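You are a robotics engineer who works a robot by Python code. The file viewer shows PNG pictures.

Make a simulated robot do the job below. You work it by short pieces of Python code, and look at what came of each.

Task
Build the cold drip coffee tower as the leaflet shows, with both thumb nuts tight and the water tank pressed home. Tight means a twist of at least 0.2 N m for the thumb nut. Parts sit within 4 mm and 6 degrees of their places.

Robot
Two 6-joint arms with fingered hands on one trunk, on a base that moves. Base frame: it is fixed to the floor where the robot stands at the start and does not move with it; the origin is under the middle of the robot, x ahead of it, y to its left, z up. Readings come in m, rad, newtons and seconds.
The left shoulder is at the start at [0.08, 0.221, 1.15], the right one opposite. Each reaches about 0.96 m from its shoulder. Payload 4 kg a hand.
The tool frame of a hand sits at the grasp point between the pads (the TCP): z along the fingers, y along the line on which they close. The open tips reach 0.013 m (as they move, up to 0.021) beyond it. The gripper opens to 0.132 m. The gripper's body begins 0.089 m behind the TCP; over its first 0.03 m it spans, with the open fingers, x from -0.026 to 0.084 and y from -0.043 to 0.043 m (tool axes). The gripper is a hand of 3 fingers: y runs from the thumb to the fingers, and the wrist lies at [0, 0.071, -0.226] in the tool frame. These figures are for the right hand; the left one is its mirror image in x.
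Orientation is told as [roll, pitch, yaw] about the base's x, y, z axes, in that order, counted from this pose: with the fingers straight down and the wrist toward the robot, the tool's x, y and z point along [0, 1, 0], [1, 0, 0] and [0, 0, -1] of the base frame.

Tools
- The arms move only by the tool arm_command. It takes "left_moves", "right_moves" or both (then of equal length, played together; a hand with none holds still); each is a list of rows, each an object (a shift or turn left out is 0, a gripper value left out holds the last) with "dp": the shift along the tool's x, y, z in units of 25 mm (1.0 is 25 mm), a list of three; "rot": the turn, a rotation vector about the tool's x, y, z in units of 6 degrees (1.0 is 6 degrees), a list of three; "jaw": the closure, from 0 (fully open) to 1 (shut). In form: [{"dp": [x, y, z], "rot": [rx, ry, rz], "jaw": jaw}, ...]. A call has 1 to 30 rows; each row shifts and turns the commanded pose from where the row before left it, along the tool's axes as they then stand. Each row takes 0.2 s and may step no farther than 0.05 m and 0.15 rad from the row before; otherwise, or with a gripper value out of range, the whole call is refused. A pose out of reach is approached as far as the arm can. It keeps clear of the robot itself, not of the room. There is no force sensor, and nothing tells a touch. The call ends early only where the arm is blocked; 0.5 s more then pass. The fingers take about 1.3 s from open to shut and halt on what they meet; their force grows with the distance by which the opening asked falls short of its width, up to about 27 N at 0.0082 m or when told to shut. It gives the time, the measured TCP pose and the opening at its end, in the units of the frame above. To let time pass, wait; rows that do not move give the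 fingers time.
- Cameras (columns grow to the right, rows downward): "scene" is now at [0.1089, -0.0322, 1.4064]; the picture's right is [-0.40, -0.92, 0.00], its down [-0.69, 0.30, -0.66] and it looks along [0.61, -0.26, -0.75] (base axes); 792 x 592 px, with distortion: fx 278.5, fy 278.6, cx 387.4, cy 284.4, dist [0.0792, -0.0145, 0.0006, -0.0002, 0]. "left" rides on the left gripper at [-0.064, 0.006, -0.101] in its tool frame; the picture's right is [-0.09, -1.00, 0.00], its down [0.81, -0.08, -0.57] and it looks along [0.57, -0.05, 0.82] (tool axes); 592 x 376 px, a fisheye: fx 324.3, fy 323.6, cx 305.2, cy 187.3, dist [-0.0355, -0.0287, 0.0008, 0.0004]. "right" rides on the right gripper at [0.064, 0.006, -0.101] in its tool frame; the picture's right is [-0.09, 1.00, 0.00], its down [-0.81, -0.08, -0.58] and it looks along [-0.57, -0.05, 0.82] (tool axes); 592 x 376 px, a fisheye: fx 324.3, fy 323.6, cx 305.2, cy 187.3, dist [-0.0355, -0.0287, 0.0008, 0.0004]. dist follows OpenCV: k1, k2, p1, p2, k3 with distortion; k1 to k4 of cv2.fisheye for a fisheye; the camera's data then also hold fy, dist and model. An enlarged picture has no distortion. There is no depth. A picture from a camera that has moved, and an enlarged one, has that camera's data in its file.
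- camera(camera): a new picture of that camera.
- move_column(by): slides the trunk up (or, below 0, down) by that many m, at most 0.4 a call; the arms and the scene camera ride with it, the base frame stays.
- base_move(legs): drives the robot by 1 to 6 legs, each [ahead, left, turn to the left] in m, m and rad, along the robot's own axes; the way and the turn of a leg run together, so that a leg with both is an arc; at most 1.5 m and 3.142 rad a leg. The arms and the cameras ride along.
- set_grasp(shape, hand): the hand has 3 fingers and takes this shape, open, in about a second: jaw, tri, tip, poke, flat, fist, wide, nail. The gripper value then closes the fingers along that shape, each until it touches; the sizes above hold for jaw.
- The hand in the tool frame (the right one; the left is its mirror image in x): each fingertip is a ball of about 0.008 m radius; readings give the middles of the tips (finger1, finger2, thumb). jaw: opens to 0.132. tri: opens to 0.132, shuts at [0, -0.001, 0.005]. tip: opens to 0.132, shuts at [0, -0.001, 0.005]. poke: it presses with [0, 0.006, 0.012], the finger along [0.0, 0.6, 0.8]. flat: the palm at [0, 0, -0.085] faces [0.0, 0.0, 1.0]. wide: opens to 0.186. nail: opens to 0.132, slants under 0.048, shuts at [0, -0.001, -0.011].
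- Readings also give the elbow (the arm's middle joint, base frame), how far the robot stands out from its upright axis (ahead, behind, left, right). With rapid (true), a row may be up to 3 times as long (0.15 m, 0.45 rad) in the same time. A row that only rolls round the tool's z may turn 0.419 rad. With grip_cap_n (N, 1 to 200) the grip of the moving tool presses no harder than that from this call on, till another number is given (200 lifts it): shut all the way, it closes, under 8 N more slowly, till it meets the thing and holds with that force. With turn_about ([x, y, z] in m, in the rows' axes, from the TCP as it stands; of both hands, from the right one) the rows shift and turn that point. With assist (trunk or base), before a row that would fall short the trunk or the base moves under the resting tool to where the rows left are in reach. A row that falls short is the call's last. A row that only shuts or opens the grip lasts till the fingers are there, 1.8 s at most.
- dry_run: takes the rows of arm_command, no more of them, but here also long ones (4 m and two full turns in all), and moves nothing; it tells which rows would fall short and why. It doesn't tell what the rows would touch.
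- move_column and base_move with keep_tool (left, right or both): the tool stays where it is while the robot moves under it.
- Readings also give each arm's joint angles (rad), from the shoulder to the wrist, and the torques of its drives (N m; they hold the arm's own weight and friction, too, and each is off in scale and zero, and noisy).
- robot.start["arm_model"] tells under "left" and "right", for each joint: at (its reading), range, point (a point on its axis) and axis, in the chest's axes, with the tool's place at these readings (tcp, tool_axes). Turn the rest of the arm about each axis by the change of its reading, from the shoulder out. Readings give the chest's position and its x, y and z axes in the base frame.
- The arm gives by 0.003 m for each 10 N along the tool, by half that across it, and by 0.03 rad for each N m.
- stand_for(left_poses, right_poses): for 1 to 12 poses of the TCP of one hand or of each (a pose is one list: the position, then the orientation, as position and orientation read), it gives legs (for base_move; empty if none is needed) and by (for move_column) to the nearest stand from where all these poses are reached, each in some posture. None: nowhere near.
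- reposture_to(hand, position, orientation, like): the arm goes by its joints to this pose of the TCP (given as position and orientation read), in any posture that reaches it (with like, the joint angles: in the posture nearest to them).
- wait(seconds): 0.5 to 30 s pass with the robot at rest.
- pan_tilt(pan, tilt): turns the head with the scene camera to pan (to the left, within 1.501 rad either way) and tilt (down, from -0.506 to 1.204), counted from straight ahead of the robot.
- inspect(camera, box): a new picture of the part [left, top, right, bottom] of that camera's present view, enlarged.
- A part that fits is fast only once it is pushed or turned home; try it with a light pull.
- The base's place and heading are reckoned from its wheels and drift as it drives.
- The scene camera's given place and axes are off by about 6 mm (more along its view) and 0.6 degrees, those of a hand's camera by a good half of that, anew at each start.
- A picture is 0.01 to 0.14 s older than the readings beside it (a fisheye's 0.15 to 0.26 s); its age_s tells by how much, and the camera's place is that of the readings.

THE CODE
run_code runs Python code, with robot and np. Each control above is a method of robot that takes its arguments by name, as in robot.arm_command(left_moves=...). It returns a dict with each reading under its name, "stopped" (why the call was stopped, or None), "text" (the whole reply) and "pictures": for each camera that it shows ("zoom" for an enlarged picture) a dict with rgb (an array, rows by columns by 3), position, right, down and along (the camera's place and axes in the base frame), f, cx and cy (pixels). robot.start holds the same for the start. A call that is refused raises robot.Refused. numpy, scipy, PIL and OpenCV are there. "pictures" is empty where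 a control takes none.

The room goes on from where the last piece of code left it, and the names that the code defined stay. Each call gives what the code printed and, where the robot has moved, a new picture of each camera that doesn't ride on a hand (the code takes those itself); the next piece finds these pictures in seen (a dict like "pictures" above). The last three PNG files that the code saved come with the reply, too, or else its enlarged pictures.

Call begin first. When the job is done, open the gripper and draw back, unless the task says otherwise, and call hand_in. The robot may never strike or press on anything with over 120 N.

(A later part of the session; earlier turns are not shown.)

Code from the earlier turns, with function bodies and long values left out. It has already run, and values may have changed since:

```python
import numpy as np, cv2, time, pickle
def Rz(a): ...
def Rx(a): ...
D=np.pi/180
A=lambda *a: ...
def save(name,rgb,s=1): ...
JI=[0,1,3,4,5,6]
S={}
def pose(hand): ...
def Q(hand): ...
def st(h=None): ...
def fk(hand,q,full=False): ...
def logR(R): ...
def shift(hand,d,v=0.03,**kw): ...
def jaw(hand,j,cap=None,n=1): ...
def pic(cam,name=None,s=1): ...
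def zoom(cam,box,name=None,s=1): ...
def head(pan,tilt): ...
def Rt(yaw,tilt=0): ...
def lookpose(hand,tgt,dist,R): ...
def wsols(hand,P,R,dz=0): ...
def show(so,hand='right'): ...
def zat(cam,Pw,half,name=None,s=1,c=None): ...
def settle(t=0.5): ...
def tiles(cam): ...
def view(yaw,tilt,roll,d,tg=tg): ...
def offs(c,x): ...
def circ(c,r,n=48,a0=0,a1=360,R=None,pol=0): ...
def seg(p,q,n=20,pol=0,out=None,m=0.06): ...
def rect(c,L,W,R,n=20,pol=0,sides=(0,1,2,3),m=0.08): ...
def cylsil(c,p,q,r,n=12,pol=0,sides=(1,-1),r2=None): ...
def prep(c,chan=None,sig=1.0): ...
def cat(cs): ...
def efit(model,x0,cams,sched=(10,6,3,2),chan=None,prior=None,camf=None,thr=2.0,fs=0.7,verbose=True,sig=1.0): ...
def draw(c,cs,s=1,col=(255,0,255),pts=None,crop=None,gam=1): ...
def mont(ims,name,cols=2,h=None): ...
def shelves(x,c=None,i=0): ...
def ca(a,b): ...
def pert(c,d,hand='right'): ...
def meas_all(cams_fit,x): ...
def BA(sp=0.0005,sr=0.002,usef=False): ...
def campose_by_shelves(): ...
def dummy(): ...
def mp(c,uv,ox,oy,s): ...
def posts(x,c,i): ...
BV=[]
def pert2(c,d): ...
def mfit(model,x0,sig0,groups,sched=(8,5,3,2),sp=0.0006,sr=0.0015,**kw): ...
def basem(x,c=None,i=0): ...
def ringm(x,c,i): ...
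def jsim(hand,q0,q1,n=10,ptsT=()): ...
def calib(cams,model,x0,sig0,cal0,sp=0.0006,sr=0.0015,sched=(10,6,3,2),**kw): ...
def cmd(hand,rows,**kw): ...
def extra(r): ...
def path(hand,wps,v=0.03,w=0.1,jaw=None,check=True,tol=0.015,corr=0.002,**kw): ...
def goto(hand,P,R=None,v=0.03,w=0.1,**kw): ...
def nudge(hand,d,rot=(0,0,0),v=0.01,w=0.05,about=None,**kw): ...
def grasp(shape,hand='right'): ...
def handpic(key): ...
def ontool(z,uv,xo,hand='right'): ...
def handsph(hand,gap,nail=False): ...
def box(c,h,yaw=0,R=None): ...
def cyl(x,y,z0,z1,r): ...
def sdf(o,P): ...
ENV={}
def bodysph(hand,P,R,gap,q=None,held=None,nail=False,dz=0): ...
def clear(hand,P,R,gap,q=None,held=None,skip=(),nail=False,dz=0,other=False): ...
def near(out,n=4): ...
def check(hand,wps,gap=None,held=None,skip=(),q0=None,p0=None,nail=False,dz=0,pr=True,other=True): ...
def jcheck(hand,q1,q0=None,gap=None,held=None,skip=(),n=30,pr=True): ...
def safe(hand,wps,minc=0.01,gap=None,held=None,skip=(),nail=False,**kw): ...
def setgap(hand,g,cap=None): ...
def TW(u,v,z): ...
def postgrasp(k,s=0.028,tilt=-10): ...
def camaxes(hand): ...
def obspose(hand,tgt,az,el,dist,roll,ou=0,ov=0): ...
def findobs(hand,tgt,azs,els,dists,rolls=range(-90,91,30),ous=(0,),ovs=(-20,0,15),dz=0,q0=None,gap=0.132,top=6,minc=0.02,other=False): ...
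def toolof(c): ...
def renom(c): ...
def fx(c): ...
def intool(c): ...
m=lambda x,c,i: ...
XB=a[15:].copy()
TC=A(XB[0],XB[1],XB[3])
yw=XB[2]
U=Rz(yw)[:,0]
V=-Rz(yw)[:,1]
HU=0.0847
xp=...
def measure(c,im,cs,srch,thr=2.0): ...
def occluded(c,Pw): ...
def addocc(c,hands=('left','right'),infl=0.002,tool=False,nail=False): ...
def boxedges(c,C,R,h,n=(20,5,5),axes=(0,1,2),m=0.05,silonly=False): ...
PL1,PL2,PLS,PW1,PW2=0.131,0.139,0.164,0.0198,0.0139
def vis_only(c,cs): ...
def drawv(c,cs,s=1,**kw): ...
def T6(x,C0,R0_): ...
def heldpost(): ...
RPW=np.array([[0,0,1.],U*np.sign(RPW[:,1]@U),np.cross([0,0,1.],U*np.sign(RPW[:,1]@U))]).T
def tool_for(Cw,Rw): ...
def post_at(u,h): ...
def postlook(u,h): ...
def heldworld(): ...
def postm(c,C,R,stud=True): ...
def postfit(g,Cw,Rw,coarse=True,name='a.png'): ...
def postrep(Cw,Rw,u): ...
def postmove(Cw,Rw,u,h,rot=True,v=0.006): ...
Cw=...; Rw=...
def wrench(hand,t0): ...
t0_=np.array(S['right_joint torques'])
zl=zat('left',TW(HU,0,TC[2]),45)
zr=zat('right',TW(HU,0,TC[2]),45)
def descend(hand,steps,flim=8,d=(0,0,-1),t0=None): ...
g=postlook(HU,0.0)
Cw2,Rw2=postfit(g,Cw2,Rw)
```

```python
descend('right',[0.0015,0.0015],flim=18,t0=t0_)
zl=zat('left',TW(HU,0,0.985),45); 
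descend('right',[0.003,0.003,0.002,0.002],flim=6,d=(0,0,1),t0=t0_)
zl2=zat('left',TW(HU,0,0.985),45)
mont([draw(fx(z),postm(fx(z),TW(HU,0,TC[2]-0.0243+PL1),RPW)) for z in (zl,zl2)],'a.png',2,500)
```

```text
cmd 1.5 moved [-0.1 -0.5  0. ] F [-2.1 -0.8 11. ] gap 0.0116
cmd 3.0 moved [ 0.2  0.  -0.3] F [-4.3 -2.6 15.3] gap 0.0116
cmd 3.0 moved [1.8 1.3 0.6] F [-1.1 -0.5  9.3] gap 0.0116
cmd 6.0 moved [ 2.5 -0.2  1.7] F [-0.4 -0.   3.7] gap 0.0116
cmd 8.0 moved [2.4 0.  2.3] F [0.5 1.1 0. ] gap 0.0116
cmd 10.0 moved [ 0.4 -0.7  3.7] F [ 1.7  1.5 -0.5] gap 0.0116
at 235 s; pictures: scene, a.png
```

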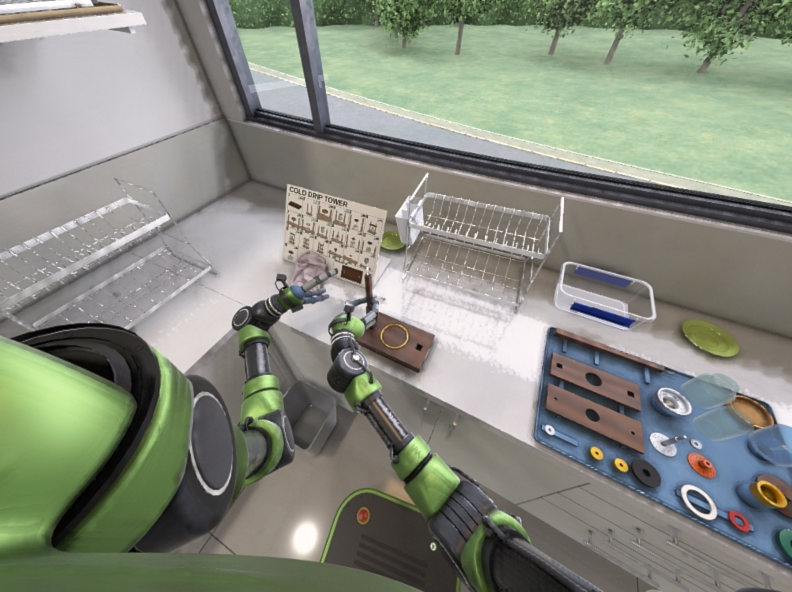

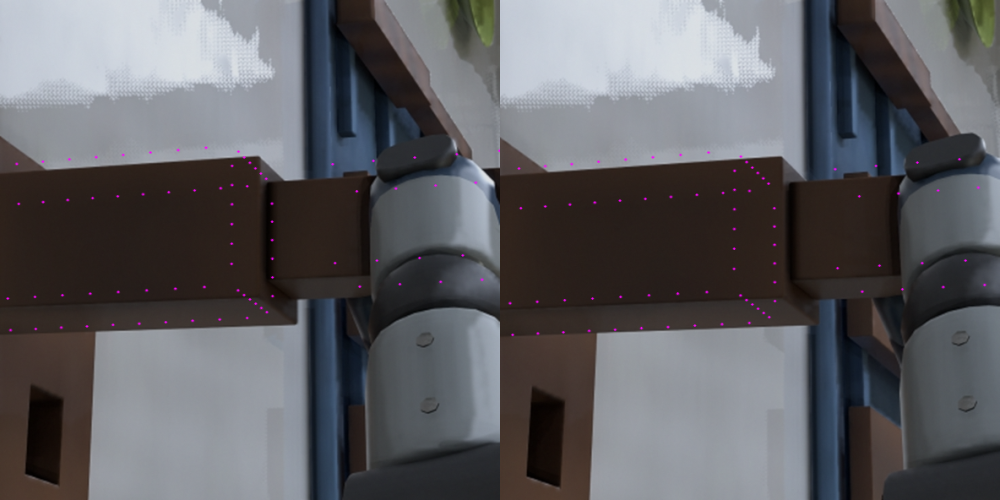

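```python
descend('right',[0.002,0.002],flim=3,t0=t0_)
setgap('right',0.016); setgap('right',0.03); settle()
p,R=pose('right'); setgap('right',0.045); nudge('right',-R[:,2]*0.02*[1,1,0],v=0.01); settle()
g=postlook(HU,0.0); g[1].append(addocc(zat('left',TW(HU,0,0.985),45)))
Cw2,Rw2=postfit(g,TW(HU,0,TC[2]-0.021+PL1),RPW); b,rv=postrep(Cw2,Rw2,HU)
z=g[1][2]; zb=BV[1][3]; c=fx(zb)
mont([drawv(fx(z),postm(fx(z),Cw2,Rw2),gam=0.6)]+[draw(fx(zb),rect(TW(-HU,0,TC[2]-0.0243),0.0206,0.0206,Rz(yw),5)+rect(TW(-HU,0,TC[2]),0.0206,0.0206,Rz(yw),5),2,gam=0.4,crop=(148,148,444,444)) for zb in (BV[1][3],BV[2][3])],'b.png',3,440)
```

```text
cmd 2.0 moved [-0.9  0.8 -1. ] F [ 1.7  1.5 -0.2] gap 0.0116
cmd 4.0 moved [ 1.   0.5 -2. ] F [-0.3  0.7  3.4] gap 0.0115
fit: inliers ['98/388 0.35', '214/388 0.25', '150/388 0.45']
fit: inliers ['50/388 0.29', '101/388 0.30', '48/388 0.21', '209/388 0.31', '78/388 0.18', '163/388 0.38']
[[ 0.   0.3  0.2  0.2 -0.2  0.1]
 [ 0.5  0.5 -0.7  0.9  0.1 -0.1]
 [-0.8  0.6  1.7  0.5 -1.1  0.7]]
bottom u,v,z mm [ -0.24   0.56 -21.  ] rot about U,V,Z deg [-0.17  0.1   0.86]
at 241 s; pictures: scene, a.png, b.png
```

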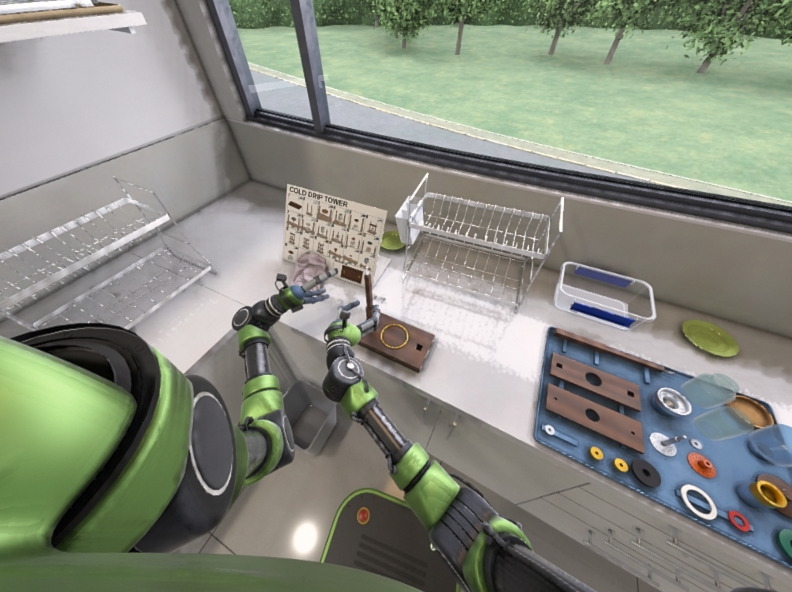

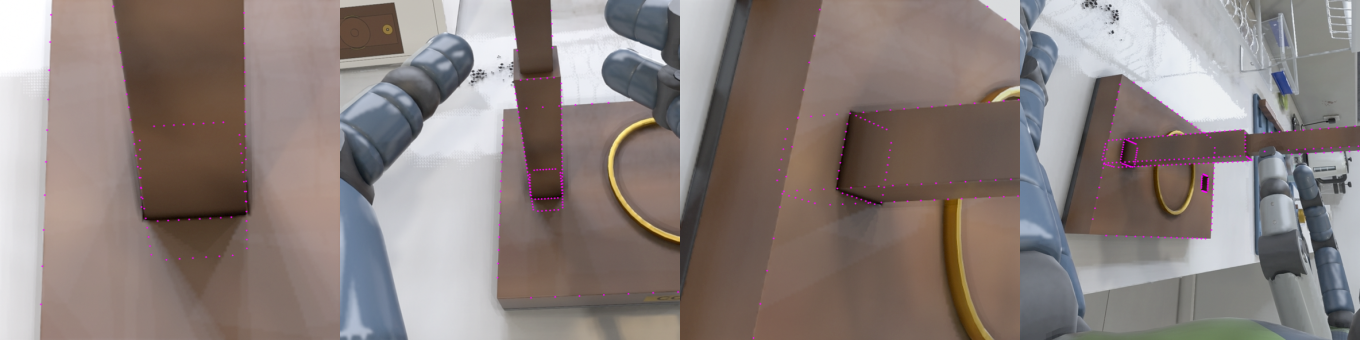

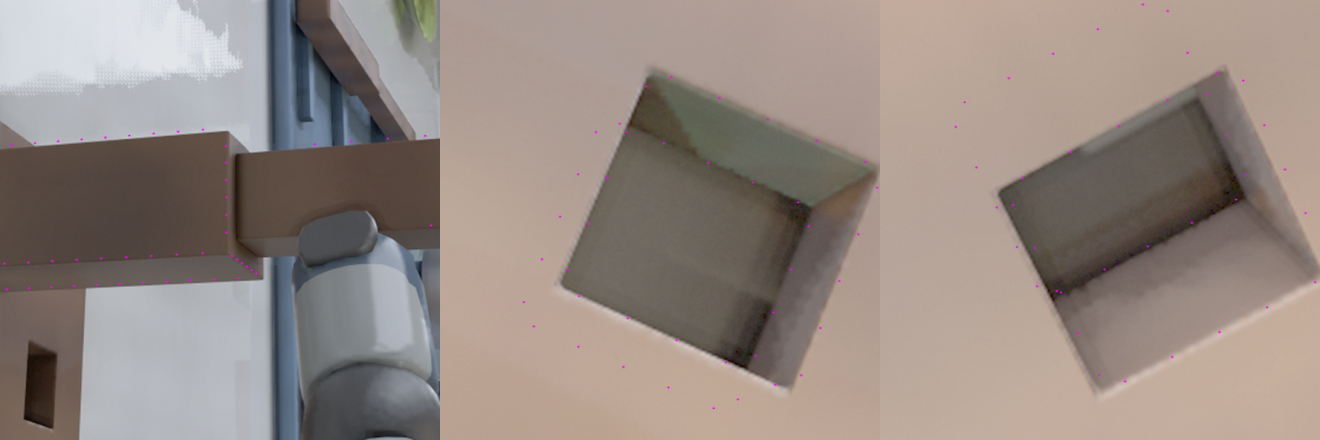

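```python
ZSH=TC[2]-0.021+PL1; print(ZSH)
def addpost(nm,u):
    ENV[nm+'1']=box(TW(u,0,(ZSH+0.87)/2),(0.01,0.01,(ZSH-0.87)/2),yw); ENV[nm+'2']=box(TW(u,0,ZSH+PL2/2),(0.007,0.007,PL2/2),yw); ENV[nm+'3']=cyl(*TW(u,0,0)[:2],ZSH+PL2,ZSH+PLS,0.003)
addpost('PL',HU)
p,R=pose('right')
Pg,Rg=postgrasp(0); 
wps=[(p-V*0.04,R),(p-V*0.05-U*0.1+A(0,0,0.08),R),(A(0.62,-0.15,1.15),Rt(-115,55)),(A(0.68,-0.43,1.06),Rt(-160,10)),(Pg+A(0,0,0.10),Rg),(Pg+A(0,0,0.035),Rg)]
safe('right',wps,minc=0.008); head(-0.45,0.8); settle(); st('right')
c=pic('right'); z=zat('right',Pg,110,c=c)
zs=zat('scene',A(0.745,-0.35,0.873),30); zl=zat('left',A(0.745,-0.35,0.873),30)
mont([draw(fx(z),posts(xp,z,0)),zs['rgb'],zl['rgb']],'a.png',3,400)
```

```text
0.9895157352321499
path err 0.0000 margin 0.19 jump 0.08 minq1 -0.02 q [ 0.51  0.83  0.    0.72  0.43 -0.96  2.73] | postA2 25.9(f1d0), postA1 28.5(f2d0), PL2 31.1(thd0), PL1 33.6(f2d0)
right [0.7204, -0.505, 0.9129] [-0.175, 0.004, 2.972] gap 0.043 q [0.508, 0.813, 0.0, 0.766, 0.424, -0.977, 2.738]
t 252.2 base [-0.0003, -0.0022, 0.001] chest [0.0043, -0.0002, 1.4019] stopped None
at 252 s; pictures: scene, a.png
```

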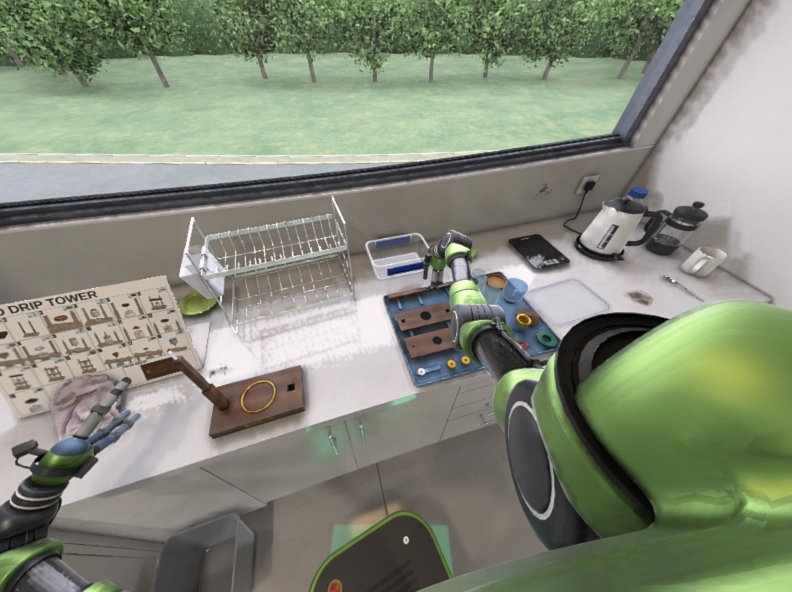

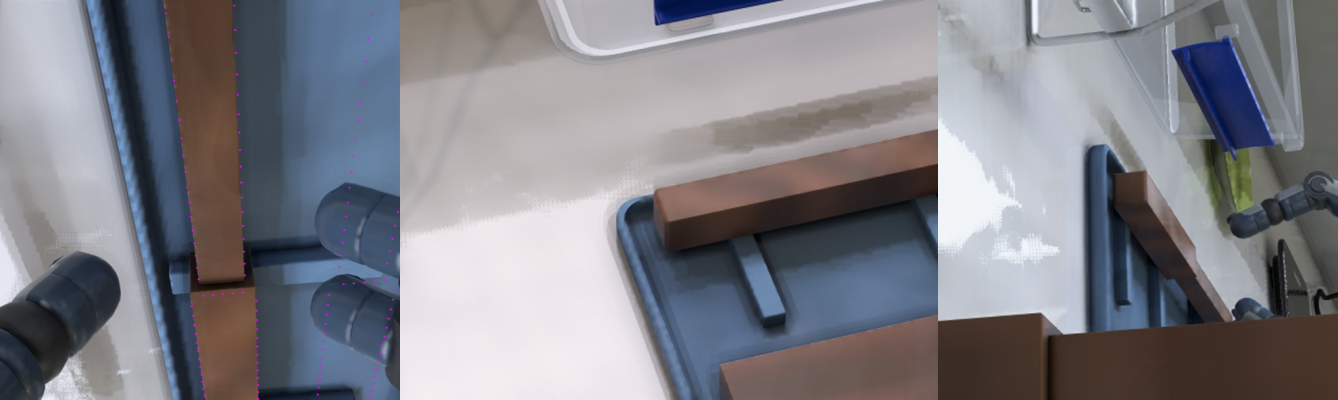

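```python
def approach(hand,Pg,Rg,frac=0.5,v=0.008):
    c=pic(hand); p,R=toolof(c); d=Pg-p
    nudge(hand,d*[1,1,frac],logR(Rg@R.T),v=v); settle()
    c=pic(hand); p,R=toolof(c); d=Pg-p
    nudge(hand,d,v=v*0.7); settle()
    c=pic(hand); p,R=toolof(c); print('left to go',((Pg-p)*1000).round(1),(logR(Rg@R.T)/D).round(2)); return c
setgap('right',0.021)
c=approach('right',Pg,Rg)
jaw('right',1,cap=8); jaw('right',1,cap=30); settle(); print(S['right_finger_gap'],S['right_fingertips'])
nudge('right',[0,0,0.03],v=0.008); shift('right',[0,0,0.10],v=0.02); settle()
for k in ('postA1','postA2'): ENV.pop(k,None)
Rp=Rg.T@Rz(xp[2]); Cp=Rg.T@(A(xp[0],xp[1],xp[6])-Pg)
def inhand_post(Cp,Rp):
    zs=[zoom('right',b) for b in ([200,0,400,200],[200,176,400,376])]
    ct=[addocc(intool(z),tool=True) for z in zs]
    x=efit(lambda x,c,i:postm(c,*T6(x,Cp,Rp)),np.zeros(6),ct,(30,20,12,6,3,2),prior=[.003]*3+[.15,.03,.03],thr=1.5); print(x)
    mont([drawv(k,postm(k,*T6(x,Cp,Rp))) for k in ct],'a.png',2,400); return T6(x,Cp,Rp)
HC,HR=inhand_post(Cp,Rp); print(S['right_finger_gap'],S['right_fingertips'])
```

```text
left to go [0.5 0.2 1.4] [-0.03  0.   -0.03]
0.0115 [[0.0114, 0.013, 0.0056], [-0.0114, 0.0127, 0.0052], [0.0002, -0.0117, 0.0033]]
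fit: inliers ['30/260 0.22', '73/260 0.22']
[-0.002  -0.0001  0.001   0.0587  0.0189  0.0211]
0.0115 [[0.0114, 0.013, 0.0056], [-0.0129, 0.0126, 0.0052], [0.0002, -0.0117, 0.0033]]
at 263 s; pictures: scene, a.png
```

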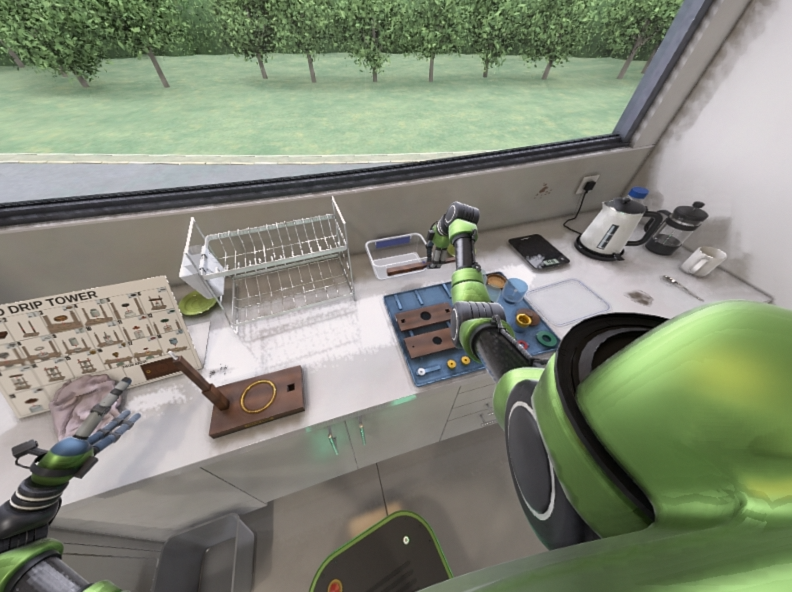

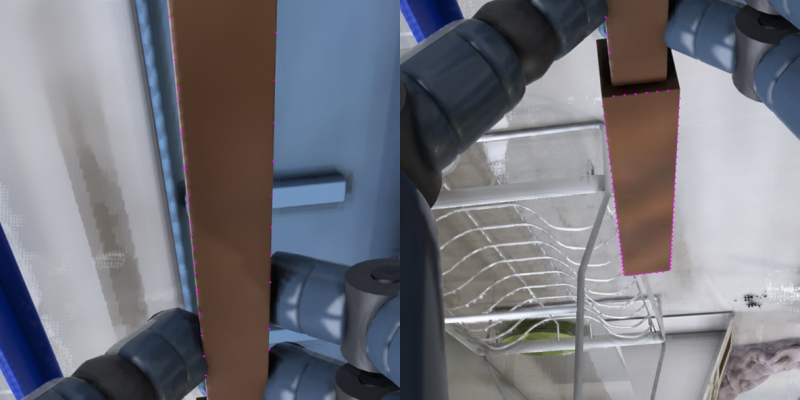

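```python
Ph,Rh=post_at(-HU,0.03)
wps=[(A(0.68,-0.42,1.11),Rt(-150,15)),(A(0.62,-0.18,1.16),Rt(-115,55)),(Ph+A(0,0,0.06),Rh),(Ph,Rh)]
safe('right',wps,held=heldpost(),v=0.025,w=0.08); head(0.2,0.85); settle(); st('right')
HC,HR=inhand_post(HC,HR)
g=postlook(-HU,0.03); Cw,Rw=heldworld(); Cw,Rw=postfit(g,Cw,Rw); b,rv=postrep(Cw,Rw,-HU)
z=zat('left',Cw-Rw[:,0]*PL1,25); save('b.png',drawv(fx(z),postm(fx(z),Cw,Rw),gam=0.6))
```

```text
path err 0.0000 margin 0.19 jump 0.07 minq1 -0.05 q [-0.85 -0.05  0.    2.   -0.62 -0.66  2.25] | base 27.4(held), counter 55.5(held), carafe 59.7(held), rack 96.4(held)
right [0.5435, 0.0622, 1.0708] [1.379, -0.032, -1.794] gap 0.0109 q [-0.852, -0.051, 0.0, 2.002, -0.63, -0.656, 2.258]
t 275.2 base [-0.0003, -0.0022, 0.001] chest [0.0025, 0.0021, 1.4028] stopped None
fit: inliers ['23/260 0.23', '74/260 0.29']
[ 0.0006 -0.0013  0.0014 -0.0459  0.0293  0.0024]
fit: inliers ['119/388 0.32', '179/388 0.29', '115/388 0.42']
fit: inliers ['72/388 0.25', '123/388 0.28', '69/388 0.28', '197/388 0.28', '112/388 0.35']
[[-0.7  0.9  0.3  0.4 -0.   0.1]
 [-0.6  0.3 -0.9  1.   0.4 -0.5]
 [-0.7  0.7  1.9  1.5 -1.   0.1]]
bottom u,v,z mm [ 1.12  5.35 27.23] rot about U,V,Z deg [-2.27 -0.54 -2.34]
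at 275 s; pictures: scene, a.png, b.png
```

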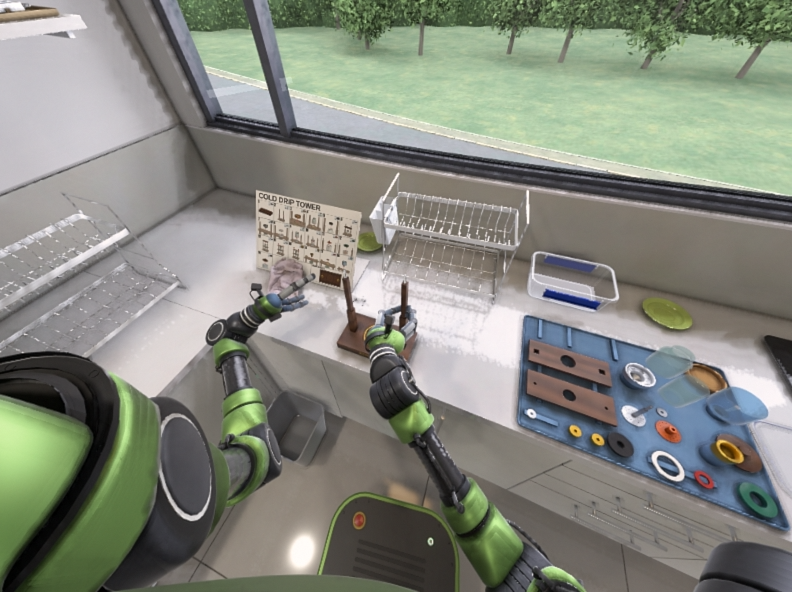

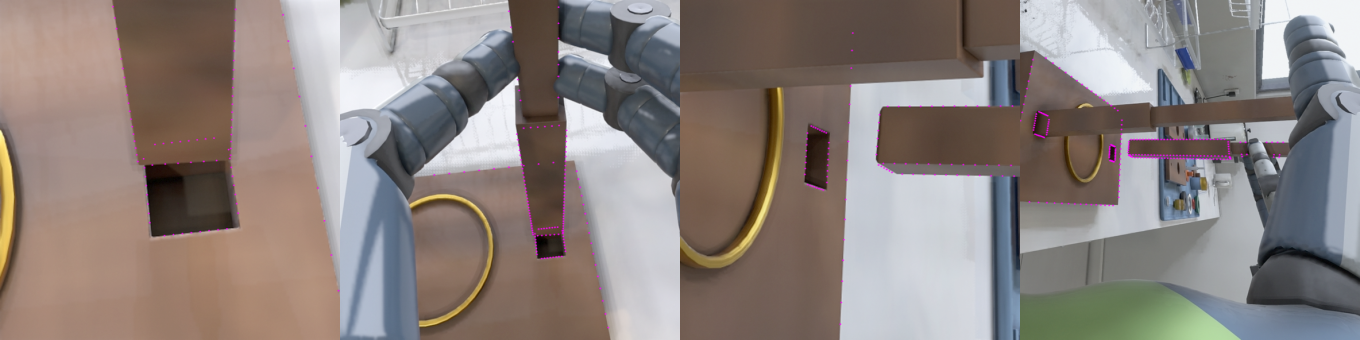

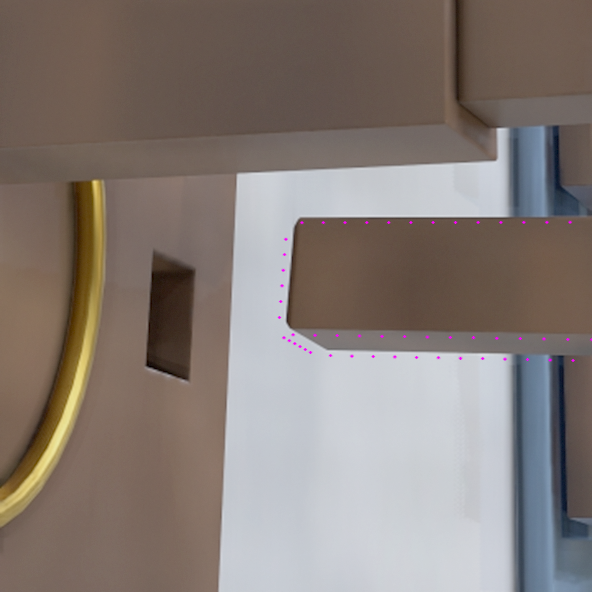

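```python
Cw,Rw=postmove(Cw,Rw,-HU,0.005)
g=postlook(-HU,0.005); Cw,Rw=postfit(g,Cw,Rw); b,rv=postrep(Cw,Rw,-HU)
for it in range(3):
    Cw,Rw=postmove(Cw,Rw,-HU,0.0025,rot=np.linalg.norm(rv)>0.9*D)
    g=postlook(-HU,0.003); Cw,Rw=postfit(g,Cw,Rw,coarse=True); b,rv=postrep(Cw,Rw,-HU)
    if np.hypot(b[0],b[1])<0.0005: break
mont([g[0][0]['rgb'],g[1][0]['rgb']],'a.png',2,400)
```

```text
bottom u,v,z mm [ 1.12  5.35 27.23] rot about U,V,Z deg [-2.27 -0.54 -2.34]
fit: inliers ['97/388 0.51', '186/388 0.36', '104/388 0.39']
fit: inliers ['48/388 0.49', '102/388 0.45', '80/388 0.33', '194/388 0.28', '104/388 0.36']
[[-0.6  1.1  0.2  0.4 -0.1  0.1]
 [-0.9  0.3 -0.9  0.9  0.4 -0.8]
 [-0.5  0.6  1.6  1.6 -0.9  0.2]]
bottom u,v,z mm [-1.36  0.25 -3.1 ] rot about U,V,Z deg [-0.07 -0.26  0.1 ]
bottom u,v,z mm [-1.36  0.25 -3.1 ] rot about U,V,Z deg [-0.07 -0.26  0.1 ]
fit: inliers ['105/388 0.41', '191/388 0.29', '99/388 0.46']
fit: inliers ['63/388 0.34', '109/388 0.31', '66/388 0.26', '193/388 0.36', '97/388 0.37']
[[-0.6  0.7  0.5  0.2 -0.1  0. ]
 [-0.6  0.1 -0.9  1.   0.3 -0.3]
 [-0.5  0.6  1.8  1.5 -0.9  0.3]]
bottom u,v,z mm [-0.99 -0.22 -1.6 ] rot about U,V,Z deg [-0.08 -0.31  0.38]
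bottom u,v,z mm [-0.99 -0.22 -1.6 ] rot about U,V,Z deg [-0.08 -0.31  0.38]
fit: inliers ['106/388 0.33', '192/388 0.41', '87/388 0.44']
fit: inliers ['59/388 0.47', '102/388 0.41', '73/388 0.28', '194/388 0.31', '92/388 0.35']
[[-0.   1.2  0.4  0.5 -0.3  0.1]
 [-0.7  0.1 -1.   1.1  0.4 -0.7]
 [-0.3  0.8  1.4  1.4 -1.   0.3]]
bottom u,v,z mm [ 0.35  0.38 -1.04] rot about U,V,Z deg [-0.04 -0.32  0.39]
bottom u,v,z mm [ 0.35  0.38 -1.04] rot about U,V,Z deg [-0.04 -0.32  0.39]
fit: inliers ['98/388 0.46', '187/388 0.39', '85/388 0.42']
fit: inliers ['59/388 0.54', '99/388 0.38', '64/388 0.31', '188/388 0.35', '91/388 0.35']
[[-0.4  1.1  0.5  0.4 -0.2 -0. ]
 [-0.6  0.2 -1.   1.1  0.4 -0.5]
 [-0.5  0.6  1.7  1.5 -0.9  0.2]]
bottom u,v,z mm [-0.23  0.58 -1.3 ] rot about U,V,Z deg [-0.05 -0.3   0.45]
at 280 s; pictures: scene, a.png
```

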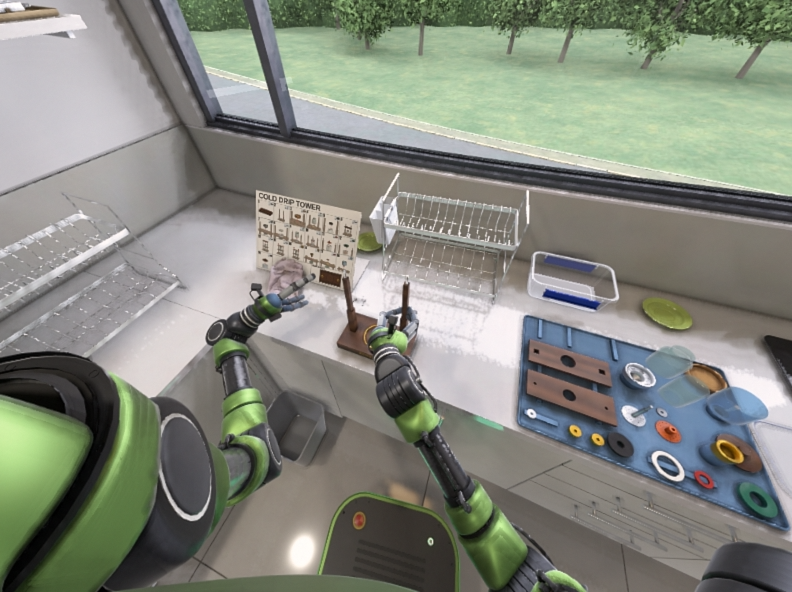

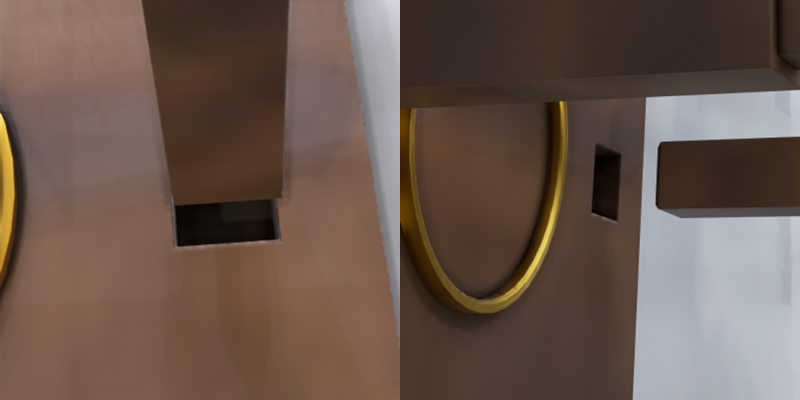

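```python
def postfit(g,Cw,Rw,coarse=True,name='a.png',sz=0.004):
    x=np.zeros(6); pr=[.004,.004,sz]+[.04,.04,.15]
    m=lambda x,c,i: postm(c,*T6(x,Cw,Rw))+basem(XB)
    if coarse:
        x,cf,dv=mfit(m,x,pr,[[g[0][1]],[g[1][1]],g[2]],(6,5,4),sp=0.0005,sr=0.0006,thr=1.0,verbose=False); Cw,Rw=T6(x,Cw,Rw)
    x,cf,dv=mfit(m,np.zeros(6),pr,g,(7,5,3,2),sp=0.0005,sr=0.0006,thr=0.8,sig=1.3); Cw,Rw=T6(x,Cw,Rw)
    mont([drawv(z,postm(z,Cw,Rw)+basem(XB),gam=0.7) for z in cf[:4]],name,4,340)
    return Cw,Rw
Cw,Rw=heldworld(); postrep(Cw,Rw,-HU)
Cw,Rw=postfit(g,Cw,Rw,name='b.png'); b,rv=postrep(Cw,Rw,-HU)
p,R=pose('right'); HC,HR=R.T@(Cw-p),R.T@Rw
Cw,Rw=postmove(Cw,Rw,-HU,0.005,rot=False)
g=postlook(-HU,0.005); Cw,Rw=postfit(g,*heldworld(),sz=0.0007); b,rv=postrep(Cw,Rw,-HU)
```

```text
bottom u,v,z mm [-1.05  0.56 21.45] rot about U,V,Z deg [ 0.5  -0.32 -0.6 ]
fit: inliers ['62/388 0.43', '109/388 0.36', '63/388 0.39', '196/388 0.35', '107/388 0.34']
bottom u,v,z mm [-0.15  0.66 19.96] rot about U,V,Z deg [-0.09 -0.31  0.37]
bottom u,v,z mm [-0.15  0.66 19.96] rot about U,V,Z deg [-0.09 -0.31  0.37]
fit: inliers ['59/388 0.64', '103/388 0.36', '74/388 0.26', '178/388 0.28', '110/388 0.35']
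bottom u,v,z mm [-0.11 -0.73  5.31] rot about U,V,Z deg [-0.06 -0.3   0.31]
at 282 s; pictures: scene, b.png, a.png
```

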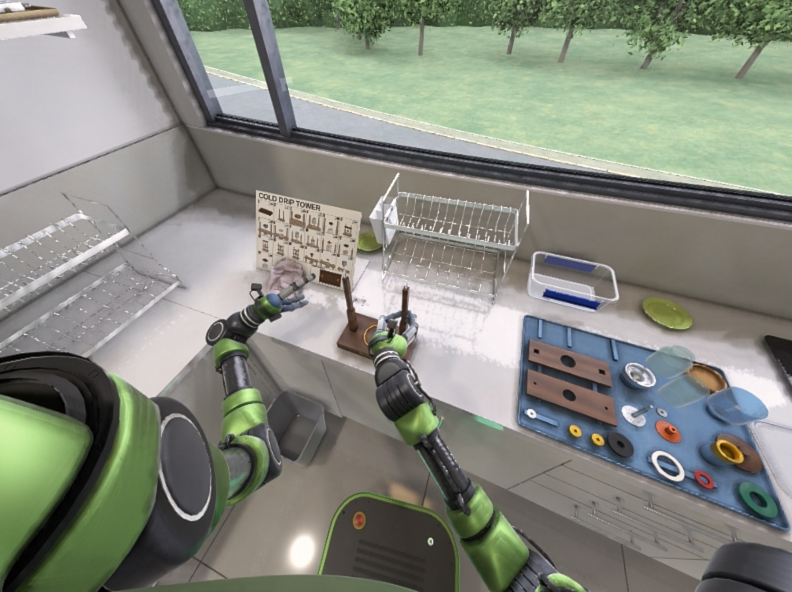

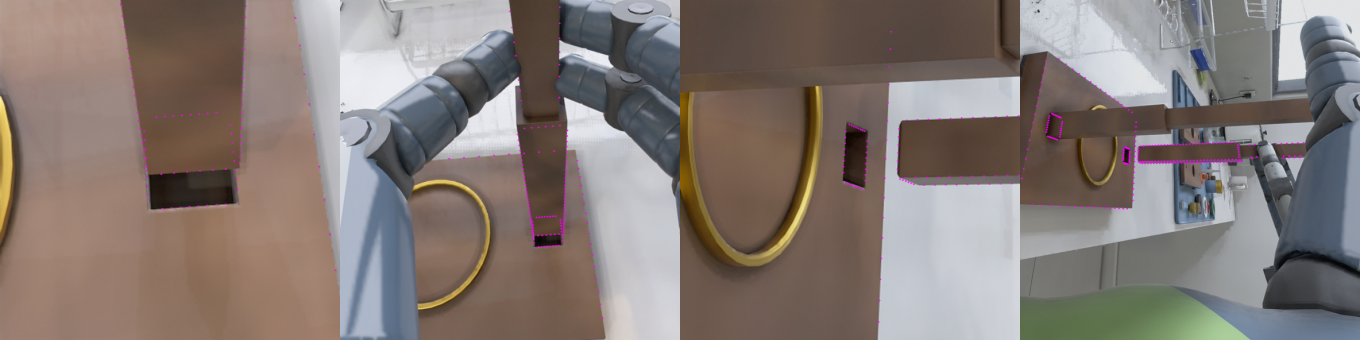

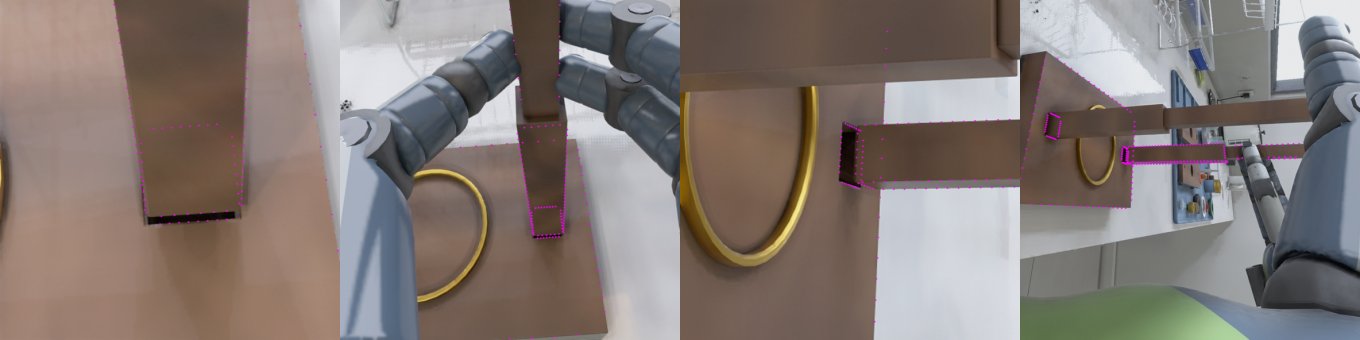

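```python
nudge('right',V*0.0006+A(0,0,-0.002),v=0.002); settle()
t0_=np.array(S['right_joint torques']); print(S['right_position'])
tot,F=descend('right',[0.003,0.003,0.005,0.005,0.005,0.003,0.002,0.002,0.002,0.002,0.002,0.002,0.002],flim=14,t0=t0_)
zl=zat('left',TW(-HU,0,0.985),45); save('a.png',draw(fx(zl),postm(fx(zl),TW(-HU,0,ZSH),RPW)+postm(fx(zl),TW(HU,0,ZSH),RPW),gam=0.7))
```

```text
[0.5446, 0.0601, 1.0452]
cmd 3.0 moved [ 0.3  1.1 -1.6] F [ 0.6 -0.1 -0.2] gap 0.0112
cmd 6.0 moved [ 0.   0.  -4.7] F [ 1.7  0.2 -0.3] gap 0.0112
cmd 11.0 moved [ 1.4 -0.7 -9.8] F [ 0.8 -0.2 -0.1] gap 0.0112
cmd 16.0 moved [  0.   -0.4 -14.7] F [ 0.5  0.6 -0.2] gap 0.0110
cmd 21.0 moved [  1.1  -0.9 -19.5] F [ 1.7  0.3 -0.3] gap 0.0110
cmd 24.0 moved [ -0.9  -0.8 -22.5] F [ 1.9  0.6 -0.5] gap 0.0110
cmd 26.0 moved [  0.    0.8 -25.6] F [ 1.3  0.3 -0.4] gap 0.0110
cmd 28.0 moved [  0.4   0.2 -25.3] F [-0.4 -0.7  4.2] gap 0.0110
cmd 30.0 moved [  0.6   0.3 -25.4] F [-1.4 -2.3  6.7] gap 0.0110
cmd 32.0 moved [  0.8   0.6 -25.6] F [-3.7 -3.6 11.5] gap 0.0110
cmd 34.0 moved [  0.5   1.4 -25.9] F [-5.1 -4.7 16.6] gap 0.0110
at 295 s; pictures: scene, a.png
```

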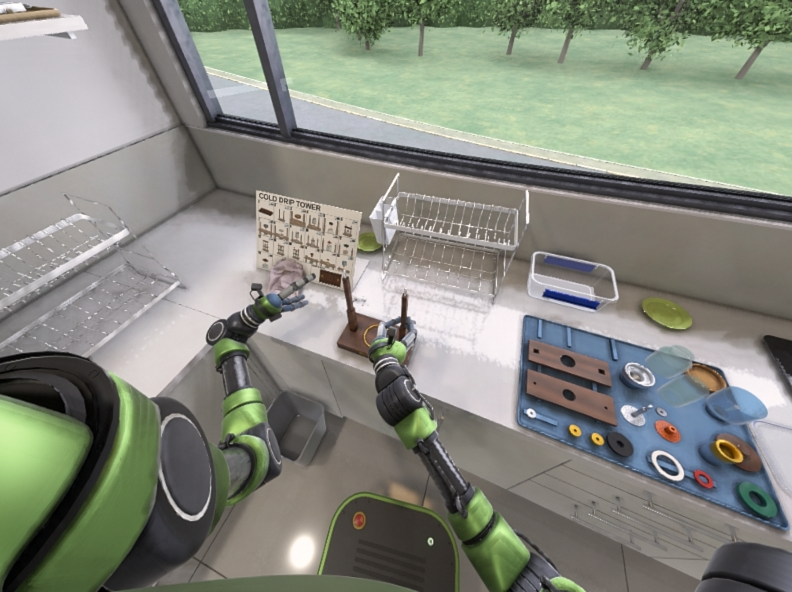

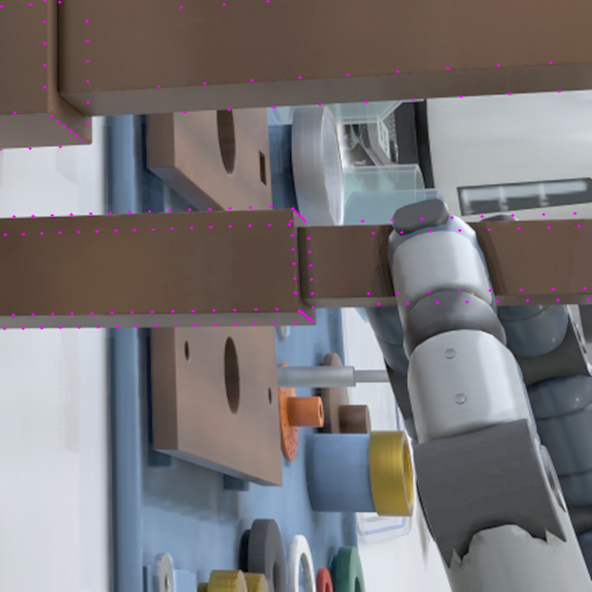

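```python
descend('right',[0.004,0.003],flim=6,d=(0,0,1),t0=t0_)
setgap('right',0.016); setgap('right',0.045); addpost('PR',-HU)
p,R=pose('right')
safe('right',[(p-V*0.04,R),(p-V*0.05-U*0.12+A(0,0,0.08),R),(A(0.56,-0.35,1.14),Rt(-125,55))],minc=0.008)
setgap('right',0.132); head(-0.6,0.8)
t2=A(0.53,-0.68,0.87); RV_=[]
def view2(t,yaw,tilt,roll,d,zs):
    R=Rt(yaw,tilt)@Rx(roll*D); Pp=lookpose('right',t,d,R)
    safe('right',[(Pp,R)],minc=0.03); settle(); c=pic('right'); v=dict(full=c,z=[zoom('right',[u-100,w-100,u+100,w+100]) for u in (205,395) for w in (100,276)]); RV_.append(v)
view2(t2,-150,65,0,0.36,None); view2(t2,-160,38,0,0.33,None); view2(t2,-175,15,0,0.34,None)
mont([v['full']['rgb'] for v in RV_],'a.png',2)
```

```text
cmd 4.0 moved [-0.6  0.5  0. ] F [-1.7 -2.3  7.8] gap 0.0110
cmd 7.0 moved [ 0.4 -3.   0.5] F [2.  0.6 0.2] gap 0.0110
path err 0.0000 margin 0.05 jump 0.08 minq1 -0.39 q [ 0.28  0.04  0.    2.41  0.42 -1.4   1.7 ] | PR2 16.1(thd0), PR1 23.9(f2d0), PR3 78.0(thd), PL2 115.1(thm)
path err 0.0000 margin 0.15 jump 0.04 minq1 -0.10 q [ 0.8  -0.09  0.    2.23  0.56 -1.01  1.37] | filter 132.8(thd0), tube 160.8(thd0), valve 163.8(f2d0), funnel 175.8(thd0)
path err 0.0000 margin 0.36 jump 0.07 minq1 -0.04 q [ 0.82  0.42  0.    1.83  0.43 -1.41  1.84] | carafe 116.5(thd0), tube 118.2(thd0), tank 133.2(f2d0), filter 133.3(thd0)
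path err 0.0000 margin 0.53 jump 0.08 minq1 0.45 q [ 0.92  0.79  0.    1.28  0.46 -1.47  2.13] | tank 103.4(thd0), carafe 109.3(thd0), tube 115.6(thd0), valve 148.5(f2d0)
at 317 s; pictures: scene, a.png
```

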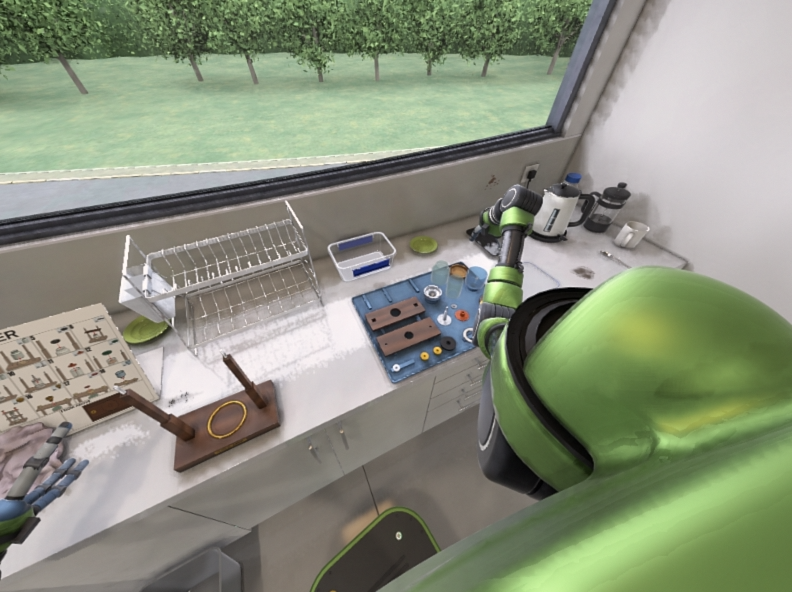

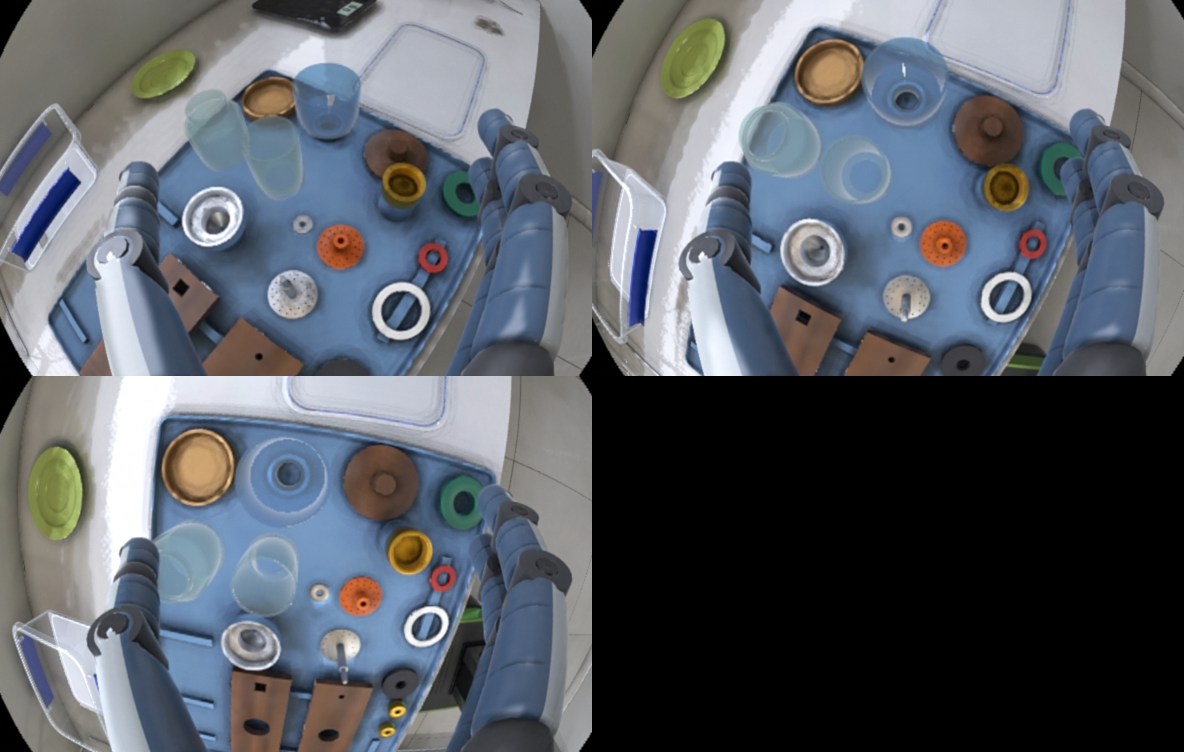

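```python
c=pic('left')
LS=[zat('left',p,32,c=c) for p in (A(0.62,-0.7,0.9),A(0.50,-0.66,0.89),A(0.40,-0.55,0.87))]
mont([np.rot90(z['rgb']) for z in LS],'a.png',3,440)
mont([z['rgb'] for z in RV_[0]['z']],'b.png',2,520)
```

```text
at 317 s; pictures: a.png, b.png
```

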